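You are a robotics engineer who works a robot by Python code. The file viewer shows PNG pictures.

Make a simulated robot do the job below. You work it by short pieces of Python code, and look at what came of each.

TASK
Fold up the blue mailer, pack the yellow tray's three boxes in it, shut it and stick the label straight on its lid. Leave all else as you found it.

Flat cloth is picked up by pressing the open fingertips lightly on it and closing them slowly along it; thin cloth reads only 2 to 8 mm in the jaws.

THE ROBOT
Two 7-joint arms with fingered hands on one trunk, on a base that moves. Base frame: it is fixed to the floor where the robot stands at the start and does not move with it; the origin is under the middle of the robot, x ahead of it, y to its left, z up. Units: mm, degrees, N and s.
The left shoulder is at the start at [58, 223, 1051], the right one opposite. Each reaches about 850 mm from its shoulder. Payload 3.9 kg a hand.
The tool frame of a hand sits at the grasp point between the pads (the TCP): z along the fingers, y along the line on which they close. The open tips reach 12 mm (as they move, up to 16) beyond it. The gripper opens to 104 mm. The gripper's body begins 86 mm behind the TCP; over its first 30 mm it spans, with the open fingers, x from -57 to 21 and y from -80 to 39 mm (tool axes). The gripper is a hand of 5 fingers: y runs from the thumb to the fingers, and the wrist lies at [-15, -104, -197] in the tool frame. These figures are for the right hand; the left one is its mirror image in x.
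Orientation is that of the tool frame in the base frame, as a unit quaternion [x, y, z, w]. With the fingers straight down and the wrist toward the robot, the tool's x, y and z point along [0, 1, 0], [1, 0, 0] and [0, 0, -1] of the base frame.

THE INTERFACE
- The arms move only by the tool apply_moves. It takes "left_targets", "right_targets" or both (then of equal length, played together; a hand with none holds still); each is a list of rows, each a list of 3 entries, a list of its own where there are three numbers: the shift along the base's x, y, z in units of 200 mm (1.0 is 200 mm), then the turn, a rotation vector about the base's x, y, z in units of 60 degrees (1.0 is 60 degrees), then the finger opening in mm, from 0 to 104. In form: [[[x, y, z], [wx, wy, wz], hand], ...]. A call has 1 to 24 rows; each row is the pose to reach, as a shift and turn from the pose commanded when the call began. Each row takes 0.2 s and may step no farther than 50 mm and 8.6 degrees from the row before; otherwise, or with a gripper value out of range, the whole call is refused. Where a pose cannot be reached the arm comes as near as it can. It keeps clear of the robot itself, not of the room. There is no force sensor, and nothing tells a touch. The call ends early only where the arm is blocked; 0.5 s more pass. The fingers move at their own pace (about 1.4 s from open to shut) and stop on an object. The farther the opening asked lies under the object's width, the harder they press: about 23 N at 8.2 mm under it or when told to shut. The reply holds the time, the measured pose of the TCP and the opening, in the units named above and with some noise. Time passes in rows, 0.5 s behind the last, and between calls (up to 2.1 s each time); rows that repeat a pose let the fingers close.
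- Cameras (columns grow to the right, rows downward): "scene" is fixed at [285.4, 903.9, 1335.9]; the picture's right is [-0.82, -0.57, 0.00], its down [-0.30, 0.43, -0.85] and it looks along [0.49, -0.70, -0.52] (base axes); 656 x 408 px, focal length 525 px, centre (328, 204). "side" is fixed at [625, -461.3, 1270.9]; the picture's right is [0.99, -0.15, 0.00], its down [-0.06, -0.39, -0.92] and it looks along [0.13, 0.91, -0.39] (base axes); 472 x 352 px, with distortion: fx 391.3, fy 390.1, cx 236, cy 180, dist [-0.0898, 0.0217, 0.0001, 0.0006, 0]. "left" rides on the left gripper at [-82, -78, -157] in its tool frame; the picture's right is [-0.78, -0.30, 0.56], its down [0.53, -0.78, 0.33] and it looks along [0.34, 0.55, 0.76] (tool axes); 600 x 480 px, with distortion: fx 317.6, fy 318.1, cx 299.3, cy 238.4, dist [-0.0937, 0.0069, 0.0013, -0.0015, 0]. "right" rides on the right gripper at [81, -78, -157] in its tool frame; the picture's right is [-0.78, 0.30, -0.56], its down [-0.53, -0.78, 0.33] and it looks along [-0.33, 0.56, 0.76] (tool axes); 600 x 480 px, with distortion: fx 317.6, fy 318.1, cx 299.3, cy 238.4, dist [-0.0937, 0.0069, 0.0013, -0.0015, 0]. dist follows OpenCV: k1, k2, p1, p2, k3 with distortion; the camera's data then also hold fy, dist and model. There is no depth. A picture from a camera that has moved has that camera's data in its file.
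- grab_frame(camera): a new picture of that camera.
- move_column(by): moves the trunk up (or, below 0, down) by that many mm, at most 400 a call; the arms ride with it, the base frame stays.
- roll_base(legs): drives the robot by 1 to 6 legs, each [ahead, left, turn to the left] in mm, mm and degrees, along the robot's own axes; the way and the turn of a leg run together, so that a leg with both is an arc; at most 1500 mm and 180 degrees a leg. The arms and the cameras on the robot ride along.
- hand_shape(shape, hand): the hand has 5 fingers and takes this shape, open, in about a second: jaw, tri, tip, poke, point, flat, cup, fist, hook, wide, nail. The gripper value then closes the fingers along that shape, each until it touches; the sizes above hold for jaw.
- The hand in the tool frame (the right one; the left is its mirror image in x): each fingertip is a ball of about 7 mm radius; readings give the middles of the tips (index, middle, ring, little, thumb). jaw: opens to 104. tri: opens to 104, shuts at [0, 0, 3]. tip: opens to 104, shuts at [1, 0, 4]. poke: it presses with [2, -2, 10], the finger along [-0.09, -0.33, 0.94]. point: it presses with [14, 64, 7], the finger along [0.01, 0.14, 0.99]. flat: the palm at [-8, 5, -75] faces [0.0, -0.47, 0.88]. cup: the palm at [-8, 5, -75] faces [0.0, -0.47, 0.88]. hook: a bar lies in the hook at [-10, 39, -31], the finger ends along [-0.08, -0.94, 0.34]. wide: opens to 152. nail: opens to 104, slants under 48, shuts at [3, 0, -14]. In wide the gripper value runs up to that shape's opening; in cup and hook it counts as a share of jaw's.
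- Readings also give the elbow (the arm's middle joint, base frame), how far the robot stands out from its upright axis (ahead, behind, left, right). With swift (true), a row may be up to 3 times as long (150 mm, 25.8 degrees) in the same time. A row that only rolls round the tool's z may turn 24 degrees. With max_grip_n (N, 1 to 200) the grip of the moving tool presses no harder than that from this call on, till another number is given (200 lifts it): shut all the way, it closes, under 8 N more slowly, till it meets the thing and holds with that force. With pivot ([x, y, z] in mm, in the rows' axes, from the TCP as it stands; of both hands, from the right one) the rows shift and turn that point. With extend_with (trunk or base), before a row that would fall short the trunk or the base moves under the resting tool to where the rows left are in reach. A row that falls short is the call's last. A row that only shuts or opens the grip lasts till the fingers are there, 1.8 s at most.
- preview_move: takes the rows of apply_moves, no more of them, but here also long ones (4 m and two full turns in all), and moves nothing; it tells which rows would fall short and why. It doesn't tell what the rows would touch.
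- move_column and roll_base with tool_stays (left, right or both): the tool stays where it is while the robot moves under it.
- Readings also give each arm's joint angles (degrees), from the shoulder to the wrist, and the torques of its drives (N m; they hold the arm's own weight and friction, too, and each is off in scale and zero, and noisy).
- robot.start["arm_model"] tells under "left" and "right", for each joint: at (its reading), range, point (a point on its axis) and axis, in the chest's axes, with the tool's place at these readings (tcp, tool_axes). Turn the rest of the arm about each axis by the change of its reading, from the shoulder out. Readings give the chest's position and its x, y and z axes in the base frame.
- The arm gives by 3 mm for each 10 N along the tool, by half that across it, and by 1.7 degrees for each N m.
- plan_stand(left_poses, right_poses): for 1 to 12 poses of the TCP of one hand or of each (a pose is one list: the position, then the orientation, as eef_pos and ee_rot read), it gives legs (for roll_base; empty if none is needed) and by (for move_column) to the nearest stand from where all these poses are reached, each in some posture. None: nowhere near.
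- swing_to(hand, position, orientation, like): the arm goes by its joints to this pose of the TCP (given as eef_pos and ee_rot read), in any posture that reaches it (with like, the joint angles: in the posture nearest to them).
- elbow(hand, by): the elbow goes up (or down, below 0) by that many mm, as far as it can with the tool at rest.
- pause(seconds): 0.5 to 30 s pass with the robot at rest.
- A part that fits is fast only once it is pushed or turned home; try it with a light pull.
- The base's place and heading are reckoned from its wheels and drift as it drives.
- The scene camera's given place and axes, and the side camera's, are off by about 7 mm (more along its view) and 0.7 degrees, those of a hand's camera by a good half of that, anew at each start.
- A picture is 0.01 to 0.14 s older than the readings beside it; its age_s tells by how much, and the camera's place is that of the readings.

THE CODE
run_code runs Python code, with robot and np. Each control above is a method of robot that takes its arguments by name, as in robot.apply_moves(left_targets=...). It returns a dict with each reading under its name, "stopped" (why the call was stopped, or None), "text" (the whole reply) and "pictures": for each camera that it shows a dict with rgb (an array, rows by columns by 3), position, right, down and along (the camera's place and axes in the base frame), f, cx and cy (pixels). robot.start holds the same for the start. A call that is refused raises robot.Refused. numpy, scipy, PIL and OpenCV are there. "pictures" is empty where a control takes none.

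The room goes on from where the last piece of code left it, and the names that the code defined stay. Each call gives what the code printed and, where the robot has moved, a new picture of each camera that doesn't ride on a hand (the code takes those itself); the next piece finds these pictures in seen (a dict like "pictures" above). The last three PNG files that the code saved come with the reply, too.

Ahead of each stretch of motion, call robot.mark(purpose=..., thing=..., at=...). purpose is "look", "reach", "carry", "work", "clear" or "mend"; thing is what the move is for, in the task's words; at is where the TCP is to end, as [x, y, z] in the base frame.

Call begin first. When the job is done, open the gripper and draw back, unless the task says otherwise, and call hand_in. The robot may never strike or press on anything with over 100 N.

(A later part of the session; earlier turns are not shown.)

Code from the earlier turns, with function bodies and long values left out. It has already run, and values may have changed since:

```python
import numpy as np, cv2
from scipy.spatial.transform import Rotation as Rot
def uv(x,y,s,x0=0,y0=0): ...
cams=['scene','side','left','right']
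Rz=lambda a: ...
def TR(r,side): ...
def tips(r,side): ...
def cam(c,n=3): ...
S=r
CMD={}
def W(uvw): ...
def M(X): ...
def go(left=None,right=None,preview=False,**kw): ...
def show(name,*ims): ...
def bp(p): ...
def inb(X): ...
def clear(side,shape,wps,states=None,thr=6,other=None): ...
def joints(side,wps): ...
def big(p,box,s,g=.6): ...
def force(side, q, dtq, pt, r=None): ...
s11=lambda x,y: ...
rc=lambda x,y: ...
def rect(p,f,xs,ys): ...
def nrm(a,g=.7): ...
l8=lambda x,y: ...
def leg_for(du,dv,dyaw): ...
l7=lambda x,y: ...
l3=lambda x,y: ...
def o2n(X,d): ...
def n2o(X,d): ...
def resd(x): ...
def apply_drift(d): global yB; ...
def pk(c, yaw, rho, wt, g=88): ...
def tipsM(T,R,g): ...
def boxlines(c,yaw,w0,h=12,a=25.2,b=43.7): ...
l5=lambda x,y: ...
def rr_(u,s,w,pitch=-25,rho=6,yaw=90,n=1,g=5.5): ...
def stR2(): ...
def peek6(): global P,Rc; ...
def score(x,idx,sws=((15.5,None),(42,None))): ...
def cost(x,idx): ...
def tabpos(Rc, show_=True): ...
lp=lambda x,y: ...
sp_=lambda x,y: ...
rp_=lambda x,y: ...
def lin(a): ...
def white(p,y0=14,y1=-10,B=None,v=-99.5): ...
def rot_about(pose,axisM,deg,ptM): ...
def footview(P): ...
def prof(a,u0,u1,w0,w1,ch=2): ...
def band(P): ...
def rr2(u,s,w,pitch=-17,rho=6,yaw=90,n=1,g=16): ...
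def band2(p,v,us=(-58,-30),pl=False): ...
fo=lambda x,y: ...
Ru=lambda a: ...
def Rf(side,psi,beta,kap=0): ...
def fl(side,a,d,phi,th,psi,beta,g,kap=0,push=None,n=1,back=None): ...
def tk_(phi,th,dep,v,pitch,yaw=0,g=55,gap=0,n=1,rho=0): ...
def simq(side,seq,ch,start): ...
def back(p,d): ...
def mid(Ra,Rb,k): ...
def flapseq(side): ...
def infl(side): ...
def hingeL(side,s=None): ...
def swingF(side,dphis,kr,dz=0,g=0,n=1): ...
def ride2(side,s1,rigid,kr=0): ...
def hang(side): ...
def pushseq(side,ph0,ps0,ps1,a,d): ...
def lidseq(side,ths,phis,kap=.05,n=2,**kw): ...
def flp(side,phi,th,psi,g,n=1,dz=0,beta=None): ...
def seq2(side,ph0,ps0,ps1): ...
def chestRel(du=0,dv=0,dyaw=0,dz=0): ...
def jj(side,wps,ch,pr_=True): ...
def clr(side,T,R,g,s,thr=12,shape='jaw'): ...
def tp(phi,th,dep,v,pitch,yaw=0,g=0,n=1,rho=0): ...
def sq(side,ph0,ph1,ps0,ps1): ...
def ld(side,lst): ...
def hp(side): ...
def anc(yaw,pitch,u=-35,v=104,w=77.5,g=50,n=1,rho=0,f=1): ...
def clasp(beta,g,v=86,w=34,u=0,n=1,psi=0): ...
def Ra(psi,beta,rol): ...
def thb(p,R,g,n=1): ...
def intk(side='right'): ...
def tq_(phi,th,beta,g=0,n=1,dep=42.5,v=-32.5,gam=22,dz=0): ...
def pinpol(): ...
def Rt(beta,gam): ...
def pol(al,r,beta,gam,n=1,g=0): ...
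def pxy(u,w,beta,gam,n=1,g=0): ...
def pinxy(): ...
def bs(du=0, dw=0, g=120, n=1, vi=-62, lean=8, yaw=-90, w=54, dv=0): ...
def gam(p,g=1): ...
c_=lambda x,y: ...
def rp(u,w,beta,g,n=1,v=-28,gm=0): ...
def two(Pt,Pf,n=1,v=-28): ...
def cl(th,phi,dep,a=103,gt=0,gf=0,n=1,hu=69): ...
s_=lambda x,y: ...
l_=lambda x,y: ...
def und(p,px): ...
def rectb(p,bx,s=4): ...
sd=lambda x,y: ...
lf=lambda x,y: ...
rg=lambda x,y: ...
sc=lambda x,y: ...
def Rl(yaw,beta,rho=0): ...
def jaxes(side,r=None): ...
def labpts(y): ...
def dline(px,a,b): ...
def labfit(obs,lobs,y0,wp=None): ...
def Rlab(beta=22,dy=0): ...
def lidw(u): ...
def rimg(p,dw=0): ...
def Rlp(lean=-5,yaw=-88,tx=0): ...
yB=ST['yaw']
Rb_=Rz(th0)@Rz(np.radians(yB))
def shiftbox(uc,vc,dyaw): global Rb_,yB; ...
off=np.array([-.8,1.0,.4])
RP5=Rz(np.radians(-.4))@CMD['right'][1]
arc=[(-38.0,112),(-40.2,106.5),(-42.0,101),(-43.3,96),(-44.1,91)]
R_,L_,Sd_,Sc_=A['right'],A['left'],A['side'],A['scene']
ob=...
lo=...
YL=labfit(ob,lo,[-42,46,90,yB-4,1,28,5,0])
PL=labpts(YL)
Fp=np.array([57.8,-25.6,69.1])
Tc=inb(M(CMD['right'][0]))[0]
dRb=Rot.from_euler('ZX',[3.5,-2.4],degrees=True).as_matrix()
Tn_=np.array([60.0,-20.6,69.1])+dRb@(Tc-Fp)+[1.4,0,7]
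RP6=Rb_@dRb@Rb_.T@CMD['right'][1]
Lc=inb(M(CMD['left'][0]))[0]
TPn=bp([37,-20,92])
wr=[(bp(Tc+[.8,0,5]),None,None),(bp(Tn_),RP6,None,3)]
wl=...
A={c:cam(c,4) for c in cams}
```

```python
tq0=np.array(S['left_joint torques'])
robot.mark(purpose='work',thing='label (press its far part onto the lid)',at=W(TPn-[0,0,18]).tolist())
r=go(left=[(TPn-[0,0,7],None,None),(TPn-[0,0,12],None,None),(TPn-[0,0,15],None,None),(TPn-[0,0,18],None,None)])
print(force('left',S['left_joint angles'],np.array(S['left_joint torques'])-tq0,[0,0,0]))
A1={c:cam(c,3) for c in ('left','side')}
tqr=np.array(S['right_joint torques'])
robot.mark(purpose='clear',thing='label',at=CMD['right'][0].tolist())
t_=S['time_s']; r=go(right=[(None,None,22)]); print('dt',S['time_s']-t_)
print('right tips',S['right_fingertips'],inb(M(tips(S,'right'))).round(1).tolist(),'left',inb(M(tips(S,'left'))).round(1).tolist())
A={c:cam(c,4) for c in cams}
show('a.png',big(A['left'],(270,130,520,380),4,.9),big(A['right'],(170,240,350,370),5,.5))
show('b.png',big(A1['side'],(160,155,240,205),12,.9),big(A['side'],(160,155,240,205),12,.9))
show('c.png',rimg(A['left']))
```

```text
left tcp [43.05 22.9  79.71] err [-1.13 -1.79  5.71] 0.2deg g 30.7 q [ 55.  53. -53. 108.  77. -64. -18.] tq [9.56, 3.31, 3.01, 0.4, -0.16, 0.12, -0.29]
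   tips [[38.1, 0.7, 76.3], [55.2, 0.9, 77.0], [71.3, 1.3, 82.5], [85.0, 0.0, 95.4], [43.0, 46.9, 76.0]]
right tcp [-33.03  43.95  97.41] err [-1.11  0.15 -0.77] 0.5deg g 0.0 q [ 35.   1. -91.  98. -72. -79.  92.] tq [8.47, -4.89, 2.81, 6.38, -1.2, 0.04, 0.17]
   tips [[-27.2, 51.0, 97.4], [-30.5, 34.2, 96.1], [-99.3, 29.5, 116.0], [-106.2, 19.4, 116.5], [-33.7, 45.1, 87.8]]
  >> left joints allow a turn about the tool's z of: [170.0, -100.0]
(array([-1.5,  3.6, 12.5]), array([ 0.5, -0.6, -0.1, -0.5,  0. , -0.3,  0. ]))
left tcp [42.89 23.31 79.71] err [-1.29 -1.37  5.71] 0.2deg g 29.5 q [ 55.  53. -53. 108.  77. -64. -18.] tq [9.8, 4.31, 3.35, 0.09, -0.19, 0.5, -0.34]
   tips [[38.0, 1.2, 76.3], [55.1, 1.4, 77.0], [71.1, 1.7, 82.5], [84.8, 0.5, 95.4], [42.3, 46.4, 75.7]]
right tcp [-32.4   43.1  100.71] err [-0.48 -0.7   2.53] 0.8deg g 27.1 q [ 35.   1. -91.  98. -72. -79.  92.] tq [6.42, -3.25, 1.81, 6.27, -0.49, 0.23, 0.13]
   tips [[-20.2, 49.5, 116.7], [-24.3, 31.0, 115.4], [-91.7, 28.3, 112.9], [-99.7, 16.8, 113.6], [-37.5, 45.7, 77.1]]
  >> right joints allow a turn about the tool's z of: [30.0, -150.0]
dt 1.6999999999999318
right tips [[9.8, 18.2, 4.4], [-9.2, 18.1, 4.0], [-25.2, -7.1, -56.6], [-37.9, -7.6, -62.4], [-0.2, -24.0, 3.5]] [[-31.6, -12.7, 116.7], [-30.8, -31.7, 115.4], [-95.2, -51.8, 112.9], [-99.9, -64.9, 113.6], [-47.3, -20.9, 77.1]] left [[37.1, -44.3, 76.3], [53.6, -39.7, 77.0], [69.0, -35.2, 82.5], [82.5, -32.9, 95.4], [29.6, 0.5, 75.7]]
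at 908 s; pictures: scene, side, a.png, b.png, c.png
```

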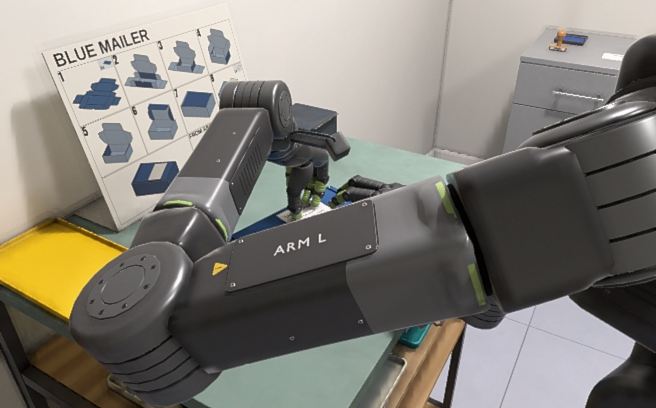

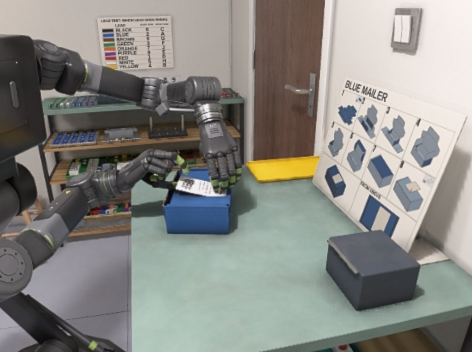

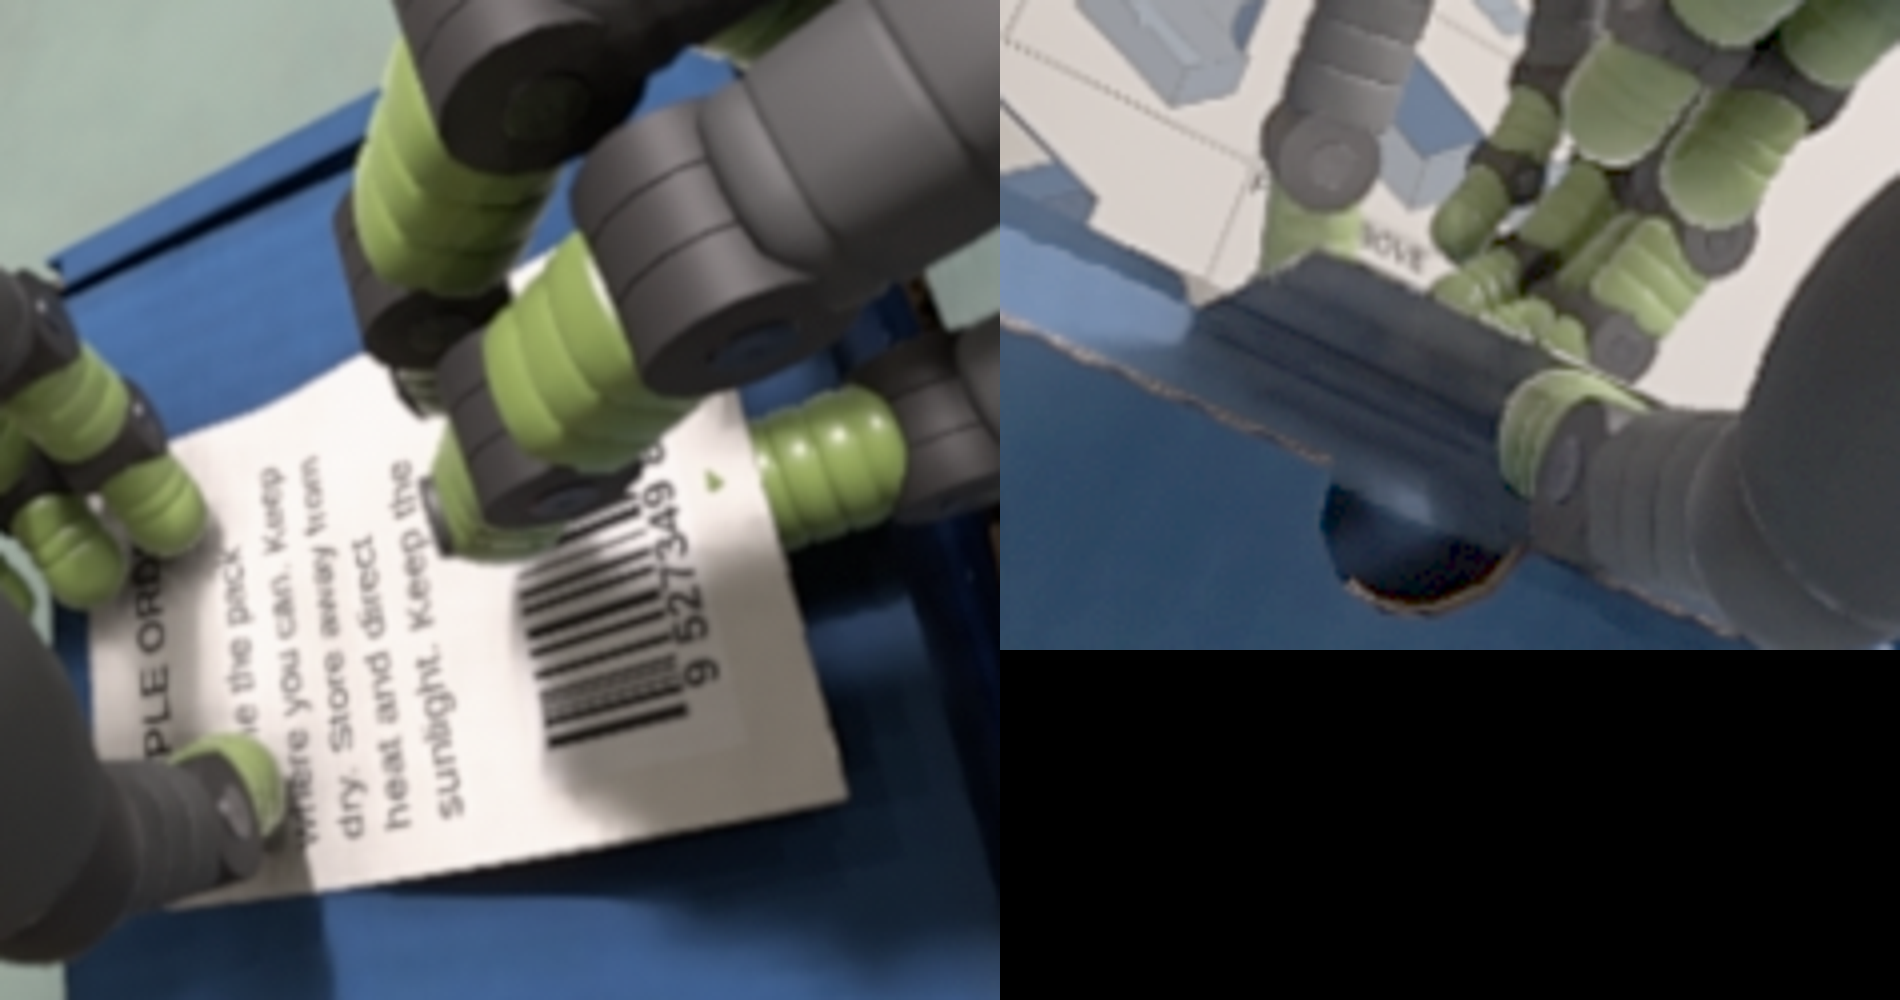

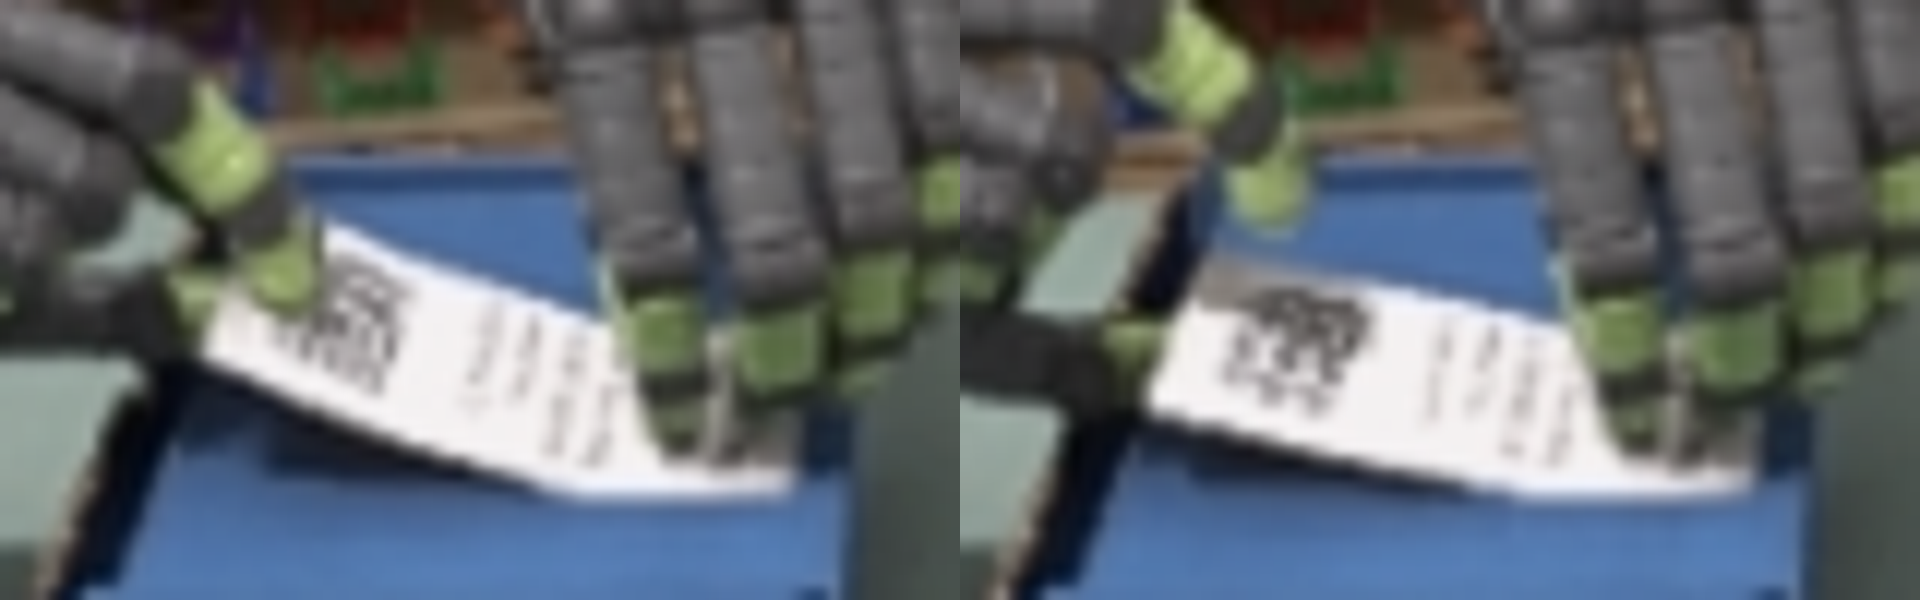

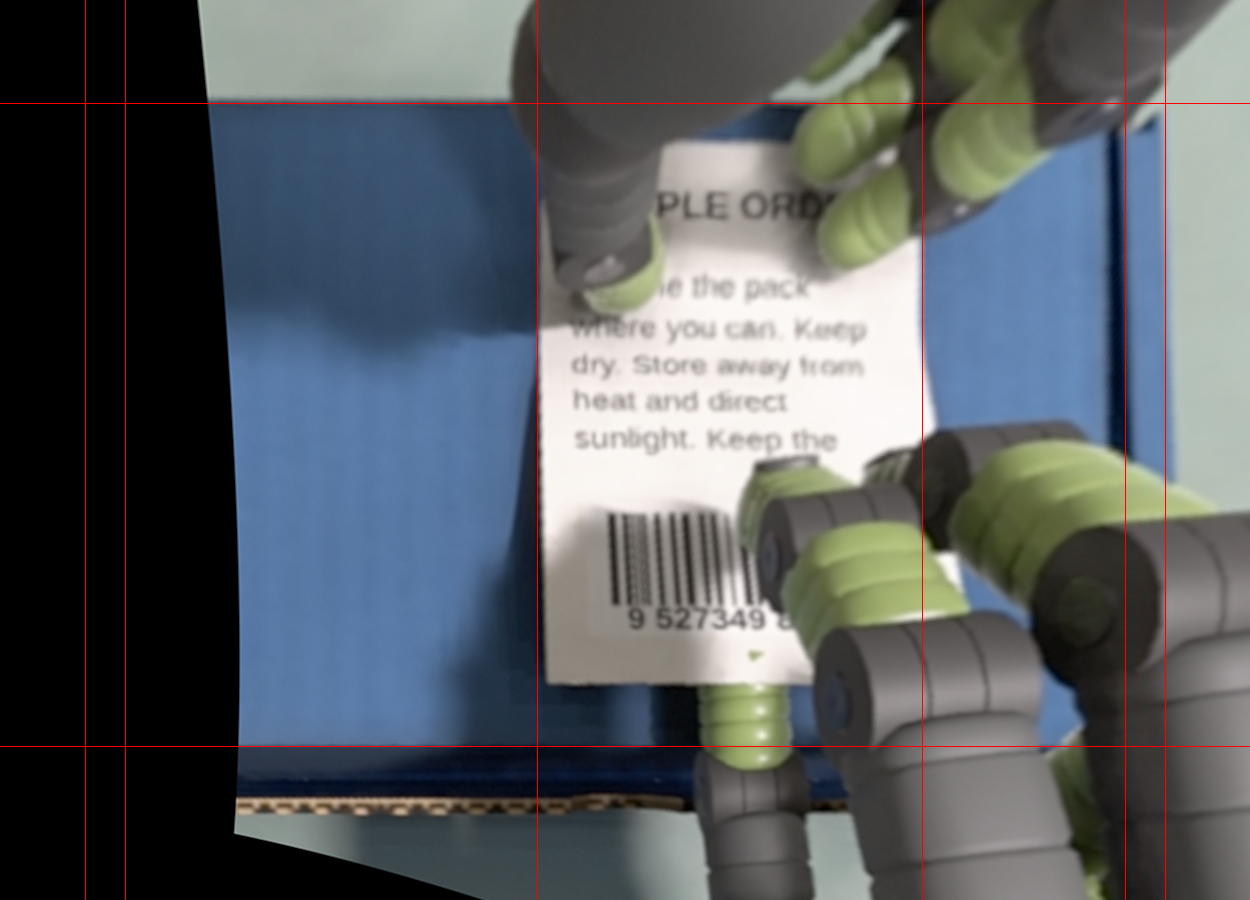

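```python
Tc=inb(M(CMD['right'][0]))[0]
robot.mark(purpose='clear',thing='label',at=W(bp(Tc+[-4,0,7])).tolist())
r=go(right=[(bp(Tc+[0,0,6]),None,None),(bp(Tc+[-2,0,7]),None,None),(bp(Tc+[-4.5,0,7]),None,None)])
print(force('right',S['right_joint angles'],np.array(S['right_joint torques'])-tqr,[0,0,0]))
print('right tips',S['right_fingertips'],inb(M(tips(S,'right'))).round(1).tolist(),'left',inb(M(tips(S,'left'))).round(1).tolist())
A={c:cam(c,4) for c in cams}
show('a.png',big(A['left'],(270,130,520,380),4,.9),big(A['right'],(170,240,350,370),5,.5))
show('b.png',big(A['side'],(150,150,240,205),14,.9))
show('c.png',rimg(A['left']))
```

```text
left tcp [43.28 23.18 79.91] err [-0.9  -1.51  5.91] 0.2deg g 29.1 q [ 55.  53. -53. 108.  77. -64. -18.] tq [9.11, 3.94, 3.35, -0.01, -0.32, 0.51, -0.38]
   tips [[37.1, 1.2, 76.1], [55.5, 1.2, 77.2], [71.6, 1.6, 82.7], [85.3, 0.4, 95.6], [42.6, 46.3, 75.9]]
right tcp [-35.4   43.25 104.71] err [ 0.87 -1.71 -0.47] 0.6deg g 26.3 q [ 35.   1. -91. 100. -72. -79.  90.] tq [7.77, -5.15, 2.19, 7.85, -1.38, 0.3, 0.14]
   tips [[-23.1, 49.7, 120.7], [-27.2, 31.2, 119.4], [-93.9, 28.7, 116.8], [-102.6, 16.9, 117.8], [-40.9, 45.9, 80.1]]
  >> right joints allow a turn about the tool's z of: [30.0, -150.0]
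(array([ 4. , -0.8, -0.8]), array([-0.1,  0.4,  0.3,  0.5,  0.1,  0.2, -0.1]))
right tips [[9.8, 18.2, 4.4], [-9.2, 18.1, 4.0], [-24.7, -7.1, -55.9], [-37.9, -7.6, -62.4], [-0.2, -25.1, 3.5]] [[-34.5, -13.3, 120.7], [-33.6, -32.2, 119.4], [-97.5, -51.9, 116.8], [-102.8, -65.6, 117.8], [-50.7, -21.5, 80.1]] left [[36.3, -44.6, 76.1], [54.0, -39.7, 77.2], [69.4, -35.2, 82.7], [83.0, -32.8, 95.6], [29.9, 0.5, 75.9]]
at 909 s; pictures: scene, side, a.png, b.png, c.png
```

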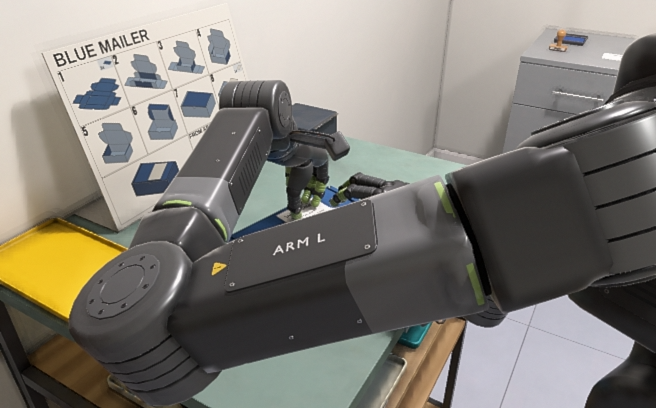

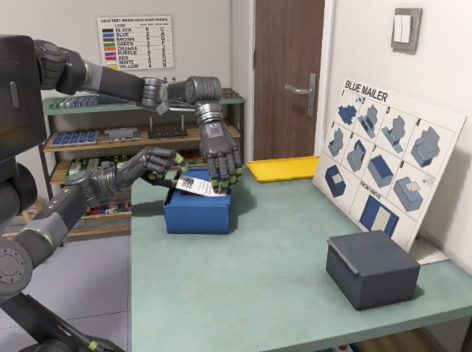

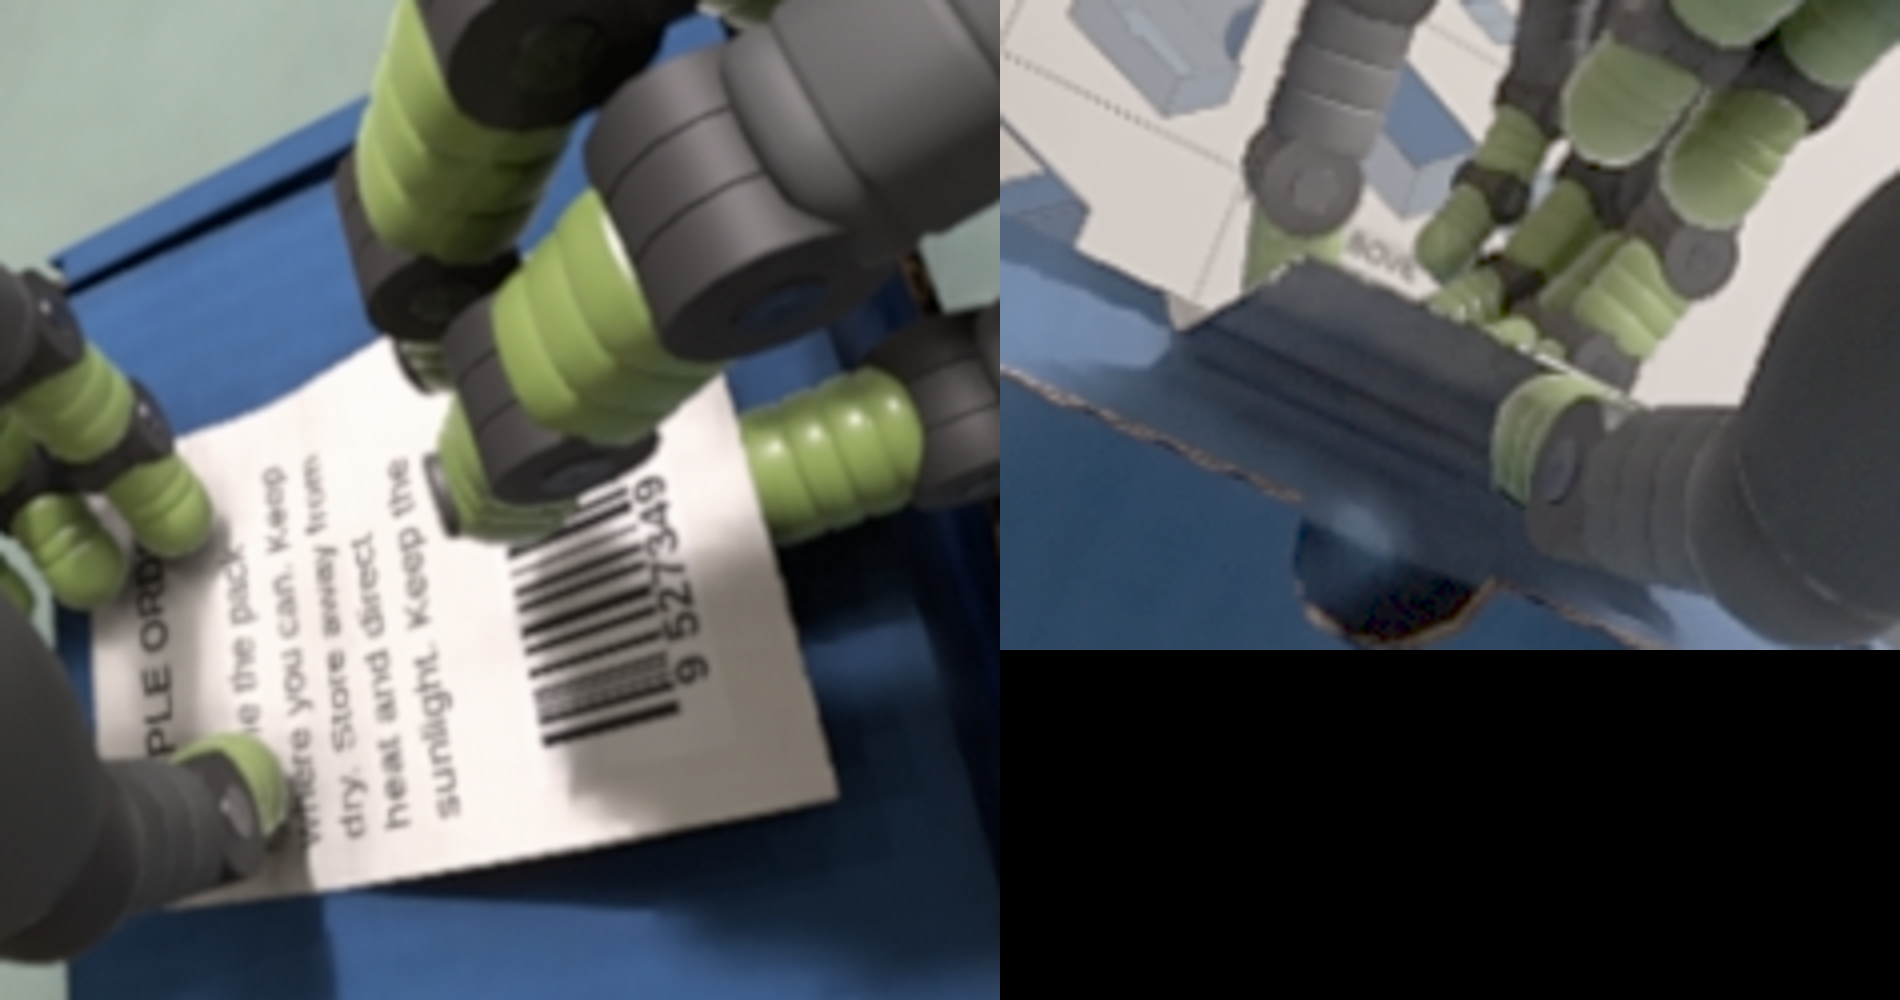

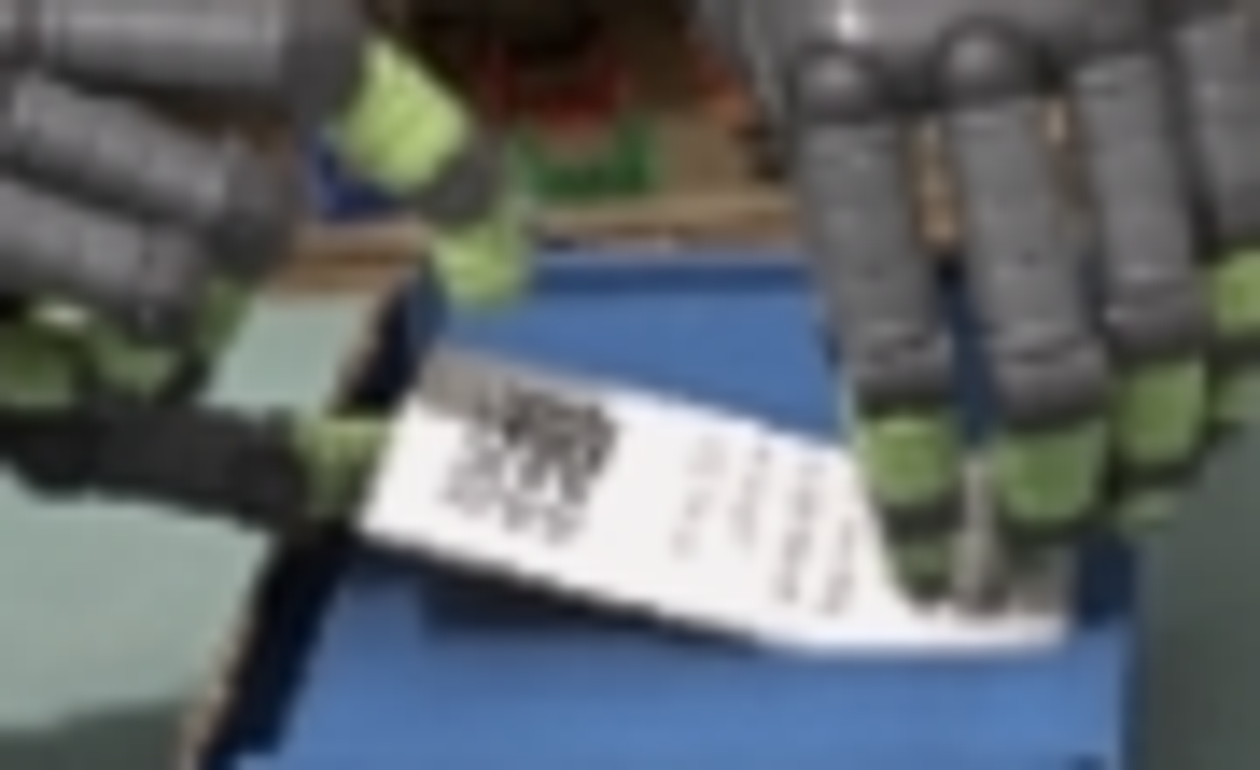

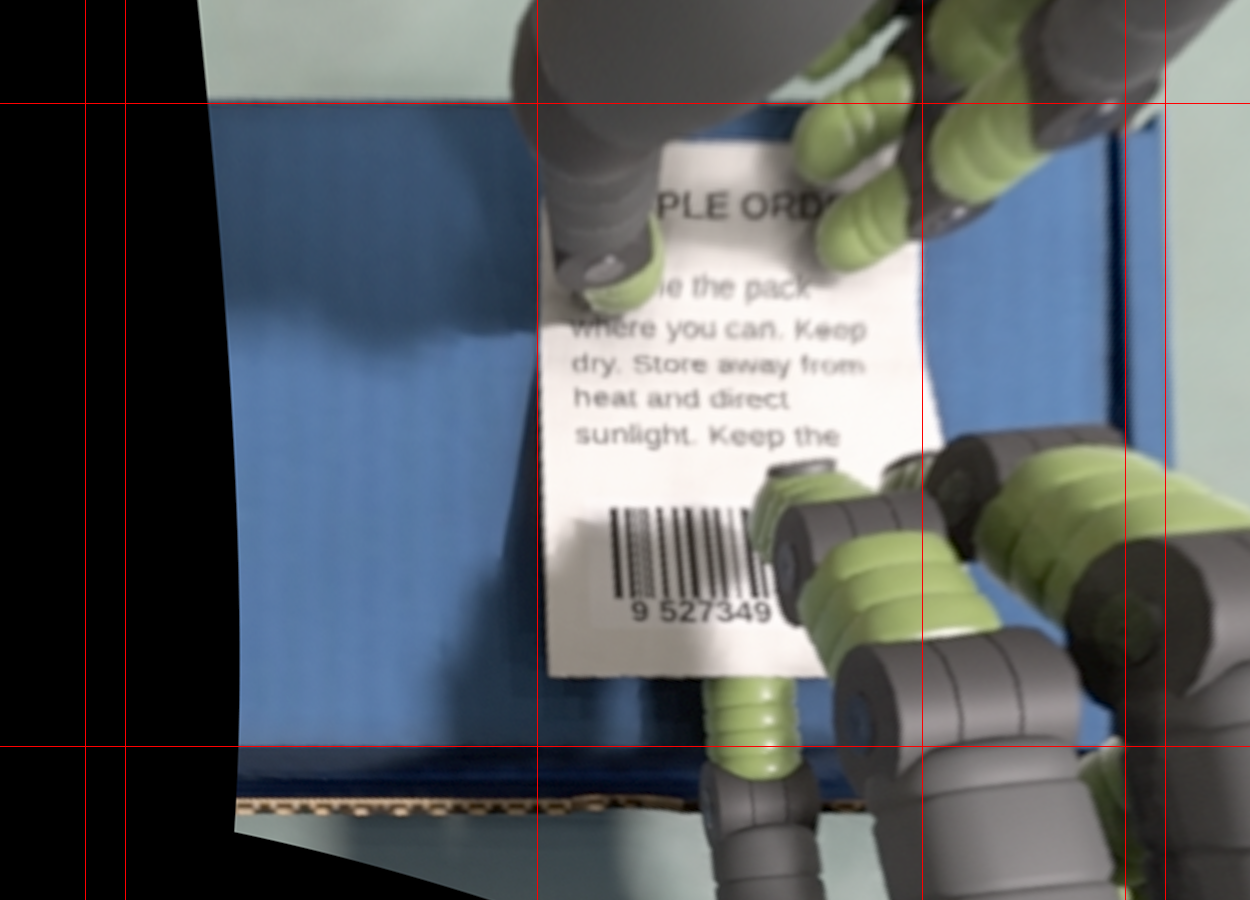

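```python
Tc=inb(M(CMD['right'][0]))[0]
RK=Rl(-5,24)
wr=[(bp(Tc+[-4,0,1]),None,None),(bp(Tc+[-10,0,2]),None,None),(bp(Tc+[-22,0,4]),None,None),(bp(Tc+[-40,-12,12]),None,None),(np.array([-78,-40,140.]),None,40),(np.array([-70,-140,155.]),RK,70),(np.array([-60,-200,160.]),RK,80)]
clear('right','jaw',wr,thr=15,other=hp('left')); go(right=wr,preview=True); joints('right',wr)
```

```text
0 wp 0 {'front': (13.7, 't2')}
1 wp 1 {'front': (14.4, 't2')}
2 wp 2 {}
3 wp 3 {}
4 wp 4 {}
5 wp 4 {}
6 wp 4 {}
7 wp 5 {}
8 wp 5 {}
9 wp 5 {}
10 wp 6 {}
11 wp 6 {}
12 rows: every row is in reach
right fingertips at the last pose, as now bent (base frame): [[635.0, 128.0, 997.0], [634.0, 110.0, 997.0], [569.0, 94.0, 998.0], [563.0, 82.0, 1000.0], [616.0, 119.0, 958.0]]
0 [19, -1, -76, 100, -84, -62, 86] 0.0 [-445. -159.   26.]
1 [17, -1, -76, 101, -85, -62, 85] 0.0 [-452. -156.   24.]
2 [16, 0, -76, 103, -86, -62, 84] 0.0 [-462. -153.   21.]
3 [13, 2, -76, 108, -87, -61, 81] 0.0 [-482. -157.   17.]
4 [13, 5, -73, 112, -84, -59, 80] 0.0 [-490. -175.   17.]
5 [13, 9, -69, 116, -81, -56, 79] 0.0 [-499. -193.   18.]
6 [12, 12, -66, 119, -78, -54, 78] 0.0 [-507. -210.   21.]
7 [13, 17, -61, 123, -72, -48, 76] 0.0 [-518. -236.   27.]
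8 [13, 22, -55, 126, -64, -43, 74] 0.0 [-529. -260.   35.]
9 [13, 26, -49, 127, -56, -37, 71] 0.0 [-540. -284.   46.]
10 [13, 28, -43, 126, -52, -33, 71] 0.0 [-547. -293.   50.]
11 [12, 30, -38, 125, -48, -28, 71] 0.0 [-553. -301.   55.]
at 909 s; pictures: scene, side
```

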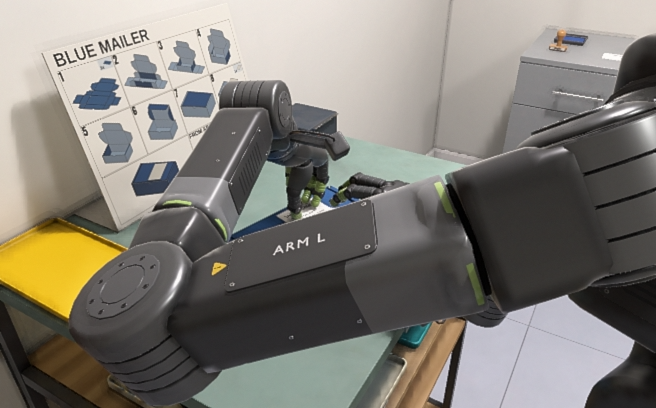

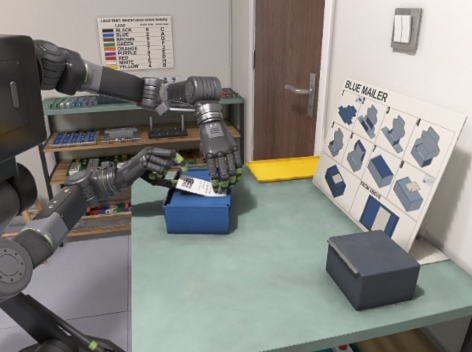

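```python
wr[-2]=(np.array([-62,-140,155.]),RK,70); wr[-1]=(np.array([-45,-205,160.]),RK,80)
robot.mark(purpose='clear',thing='label',at=W(wr[-1][0]).tolist())
r=go(right=wr)
A={c:cam(c,4) for c in cams}
show('a.png',big(A['left'],(250,60,600,420),4,.9))
show('b.png',big(A['side'],(150,150,250,240),14,.9))
show('c.png',rimg(A['left']))
```

```text
left tcp [43.17 23.09 79.31] err [-1.01 -1.6   5.31] 0.2deg g 30.3 q [ 55.  53. -52. 108.  77. -64. -18.] tq [10.29, 3.66, 3.15, 0.32, -0.18, 0.32, -0.24]
   tips [[38.7, 2.4, 76.0], [54.7, 2.9, 76.7], [71.4, 1.5, 82.1], [85.1, 0.2, 95.0], [42.8, 44.4, 77.7]]
right tcp [ -44.31 -205.49  159.41] err [ 0.69 -0.49 -0.59] 0.2deg g 79.5 q [ 50.  46. -81. 122. -56. -56. 104.] tq [10.94, 3.83, 5.82, 4.67, -0.84, -0.26, 0.11]
   tips [[-21.4, -198.6, 201.3], [-22.4, -215.9, 201.4], [-100.3, -225.4, 175.5], [-107.5, -238.0, 177.7], [-60.1, -204.0, 114.6]]
  >> right joints allow a turn about the tool's z of: [140.0, -120.0]
at 913 s; pictures: scene, side, a.png, b.png, c.png
```

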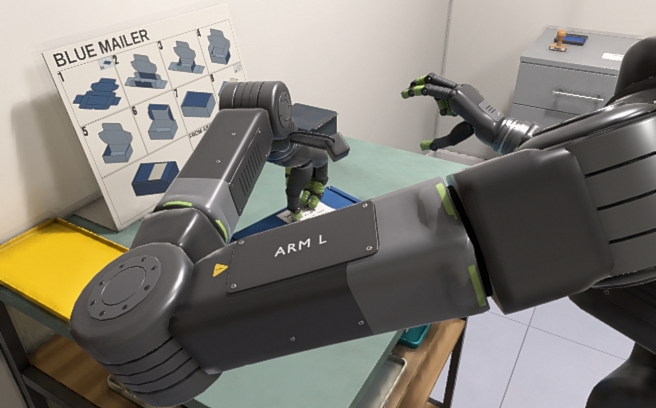

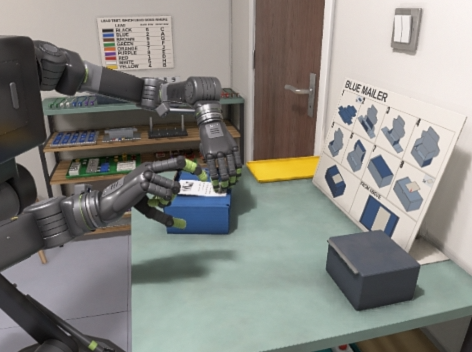

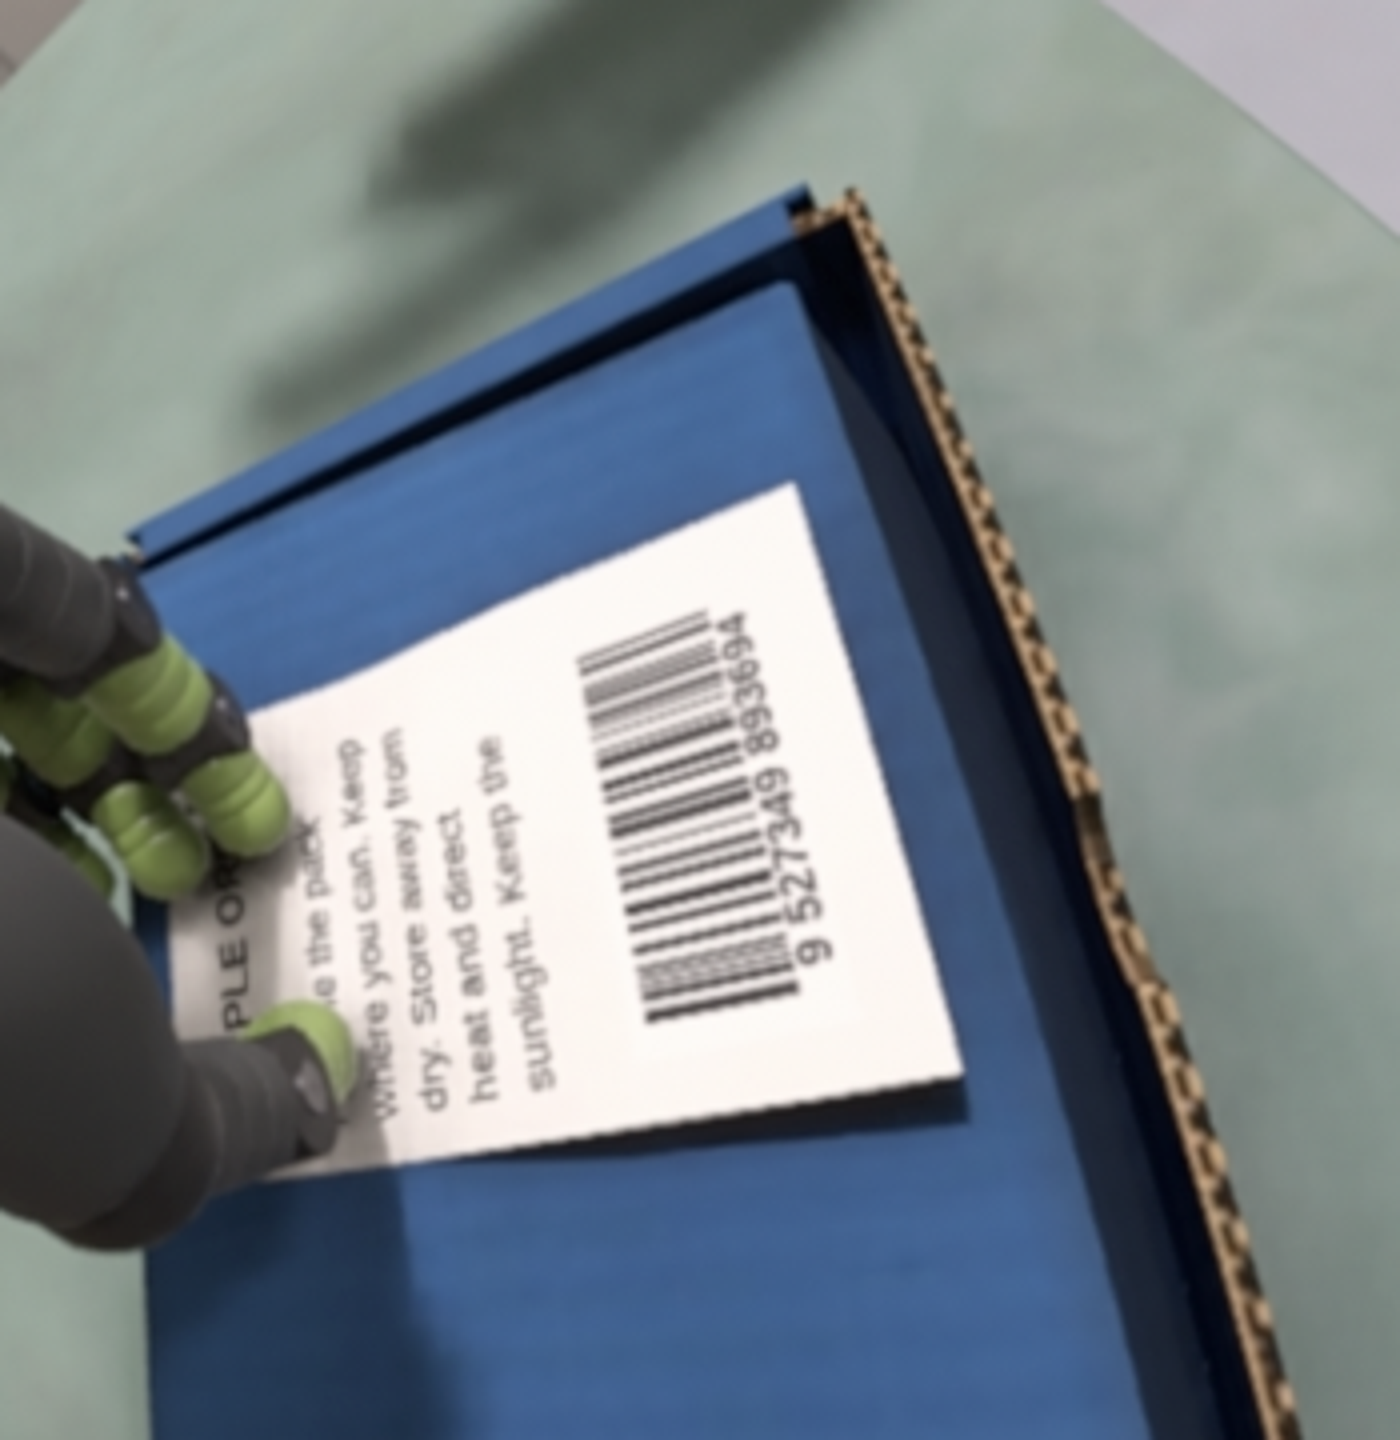

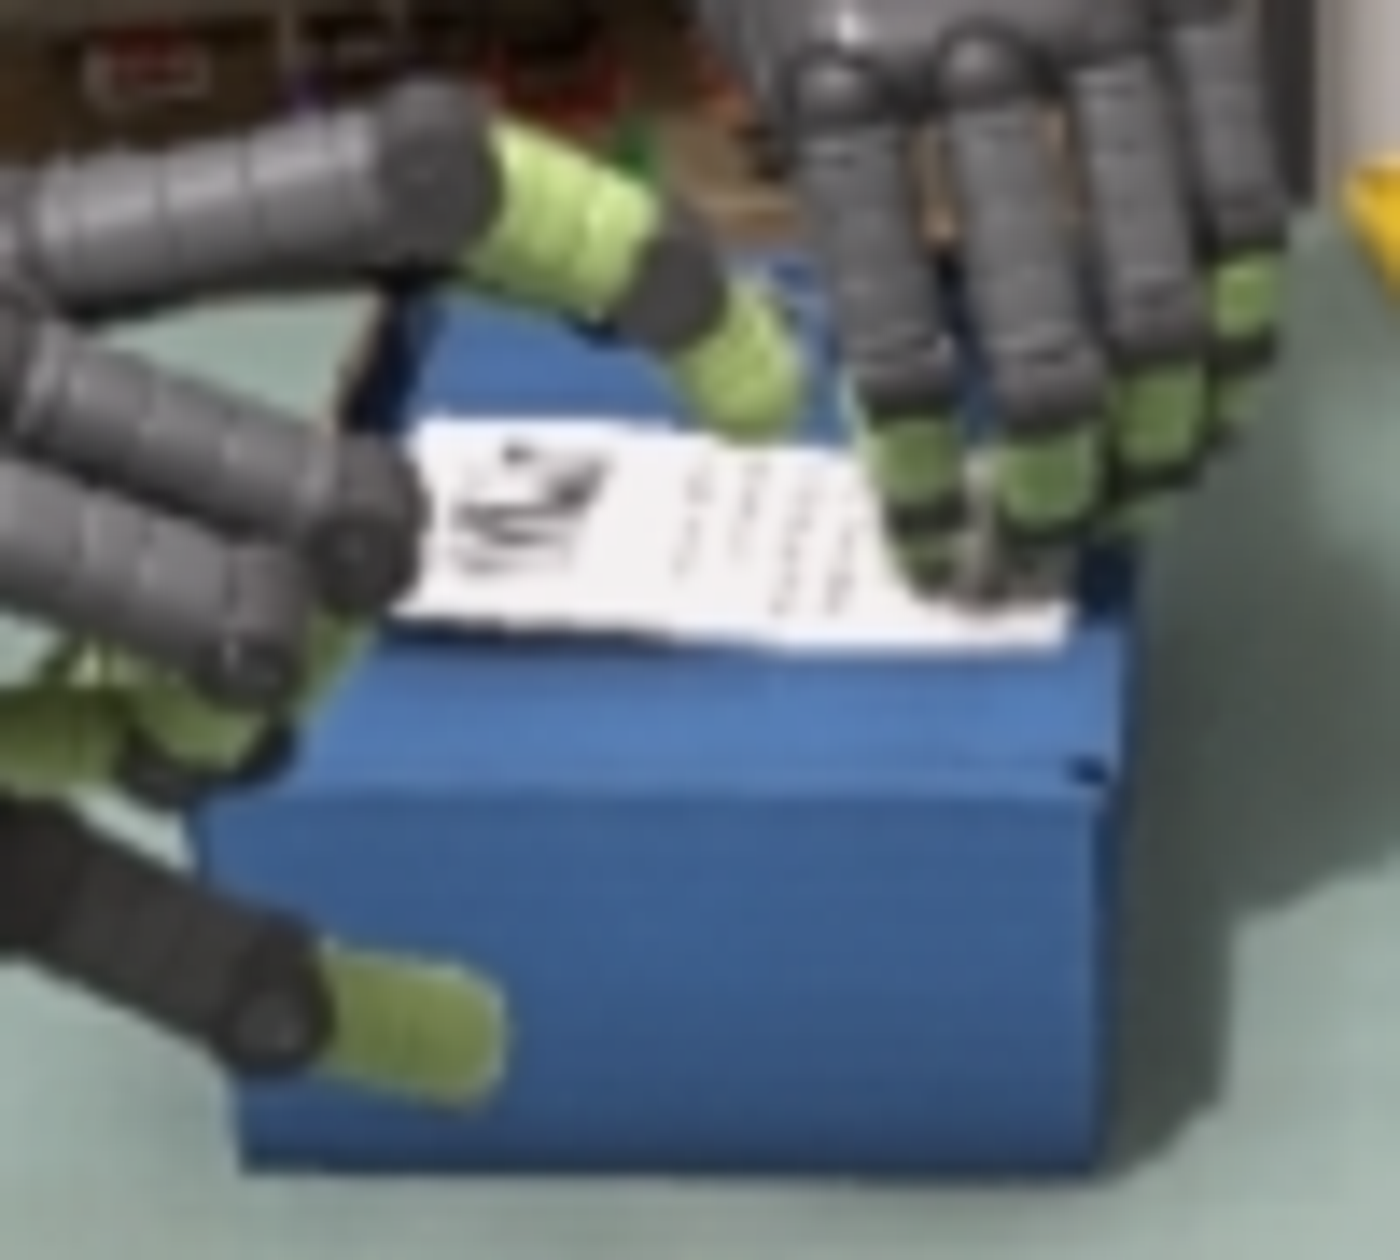

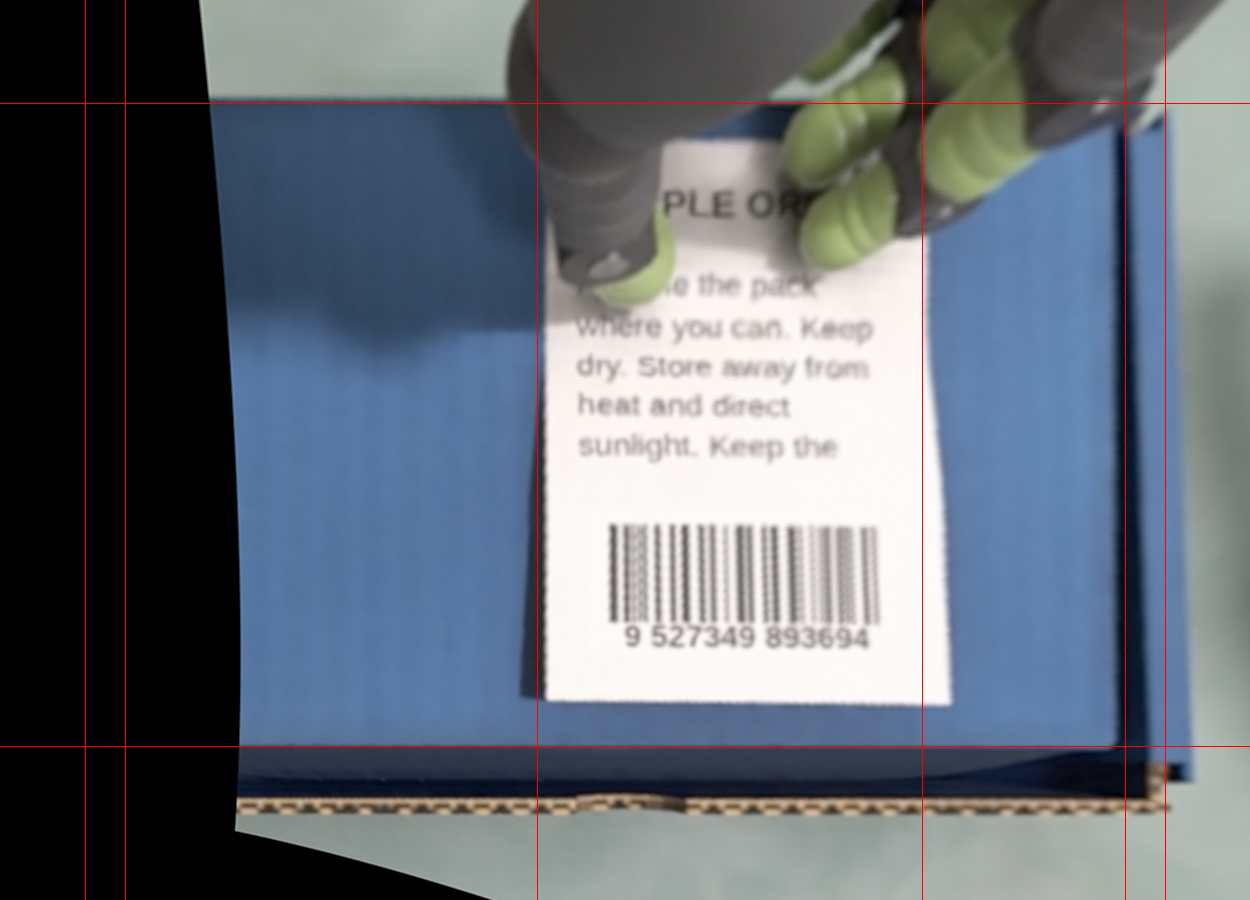

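```python
Lc=inb(M(CMD['left'][0]))[0]
P2=np.array([2,-20,0.]); P3=np.array([-35,-20,0.])
def hw(P_,w_,du=0): return (bp(P_+[du,0,w_]),None,None)
wl=[(bp(Lc+[0,0,9]),None,None),(bp(Lc+[-8,0,17]),None,None),hw(P2,89,4),hw(P2,82),hw(P2,77),hw(P2,72.8),hw(P2,72.8)]
wl2=[hw(P2,82),hw(P2,88,-8),hw(P3,87,4),hw(P3,80),hw(P3,75.5),hw(P3,71.5),hw(P3,71.5)]
go(left=wl+wl2,preview=True)
robot.mark(purpose='work',thing='label (press its middle onto the lid)',at=W(wl[-1][0]).tolist())
r=go(left=wl[:-1]); print(inb(M(tips(S,'left'))).round(1).tolist())
A1={c:cam(c,3) for c in ('left','side')}
robot.mark(purpose='work',thing='label (press its near part onto the lid)',at=W(wl2[-1][0]).tolist())
r=go(left=wl2[:-1]); print(inb(M(tips(S,'left'))).round(1).tolist())
A={c:cam(c,4) for c in cams}
show('a.png',big(A1['left'],(250,100,600,420),2,.9),big(A['left'],(200,100,600,420),3,.9))
show('b.png',big(A1['side'],(150,150,250,240),9,.9),big(A['side'],(150,150,250,240),9,.9))
show('c.png',rimg(A['left']))
```

```text
14 rows: every row is in reach
left fingertips at the last pose, as now bent (base frame): [[634.0, 343.0, 891.0], [651.0, 345.0, 891.0], [668.0, 345.0, 897.0], [681.0, 345.0, 910.0], [635.0, 386.0, 891.0]]
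left tcp [ 9.2  32.01 79.51] err [-1.17 -1.74  6.71] 0.3deg g 28.7 q [ 53.  57. -52. 116.  75. -63. -13.] tq [9.2, 4.24, 3.33, -0.08, -0.12, 0.12, -0.31]
   tips [[5.0, 9.9, 76.2], [20.9, 10.3, 77.4], [37.5, 10.4, 82.4], [51.1, 9.2, 95.3], [9.5, 55.0, 75.8]]
right tcp [ -44.55 -205.87  159.21] err [ 0.45 -0.87 -0.79] 0.2deg g 79.5 q [ 50.  46. -81. 122. -56. -56. 104.] tq [10.84, 4.03, 6.1, 5.26, -0.8, -0.15, 0.17]
   tips [[-21.6, -199.0, 201.1], [-22.6, -216.3, 201.2], [-100.5, -225.8, 175.3], [-107.8, -238.4, 177.5], [-60.4, -204.4, 114.4]]
  >> left joints allow a turn about the tool's z of: [180.0, -90.0]
[[3.0, -44.5, 76.2], [18.3, -39.9, 77.4], [34.2, -35.5, 82.4], [47.7, -33.2, 95.3], [-4.3, 0.3, 75.8]]
left tcp [-27.9   42.91  77.01] err [-2.54 -0.42  5.51] 0.4deg g 30.5 q [ 50.  60. -52. 124.  72. -62.  -7.] tq [8.27, 4.71, 2.75, 0.64, -0.11, 0.19, -0.22]
   tips [[-32.1, 20.8, 73.7], [-16.1, 21.3, 74.9], [0.4, 21.4, 79.9], [14.0, 20.2, 92.9], [-29.0, 65.5, 73.6]]
right tcp [ -44.55 -205.87  159.11] err [ 0.45 -0.87 -0.89] 0.2deg g 79.5 q [ 50.  46. -81. 122. -56. -56. 104.] tq [11.11, 3.26, 5.48, 4.92, -0.9, -0.19, 0.12]
   tips [[-21.6, -199.0, 201.0], [-22.6, -216.3, 201.1], [-100.5, -225.8, 175.2], [-107.8, -238.4, 177.4], [-60.4, -204.4, 114.3]]
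  >> left joints allow a turn about the tool's z of: [190.0, -90.0]
[[-35.6, -43.5, 73.7], [-20.4, -38.9, 74.9], [-4.4, -34.5, 79.9], [9.0, -32.2, 92.9], [-44.2, 0.5, 73.6]]
at 916 s; pictures: scene, side, a.png, b.png, c.png
```

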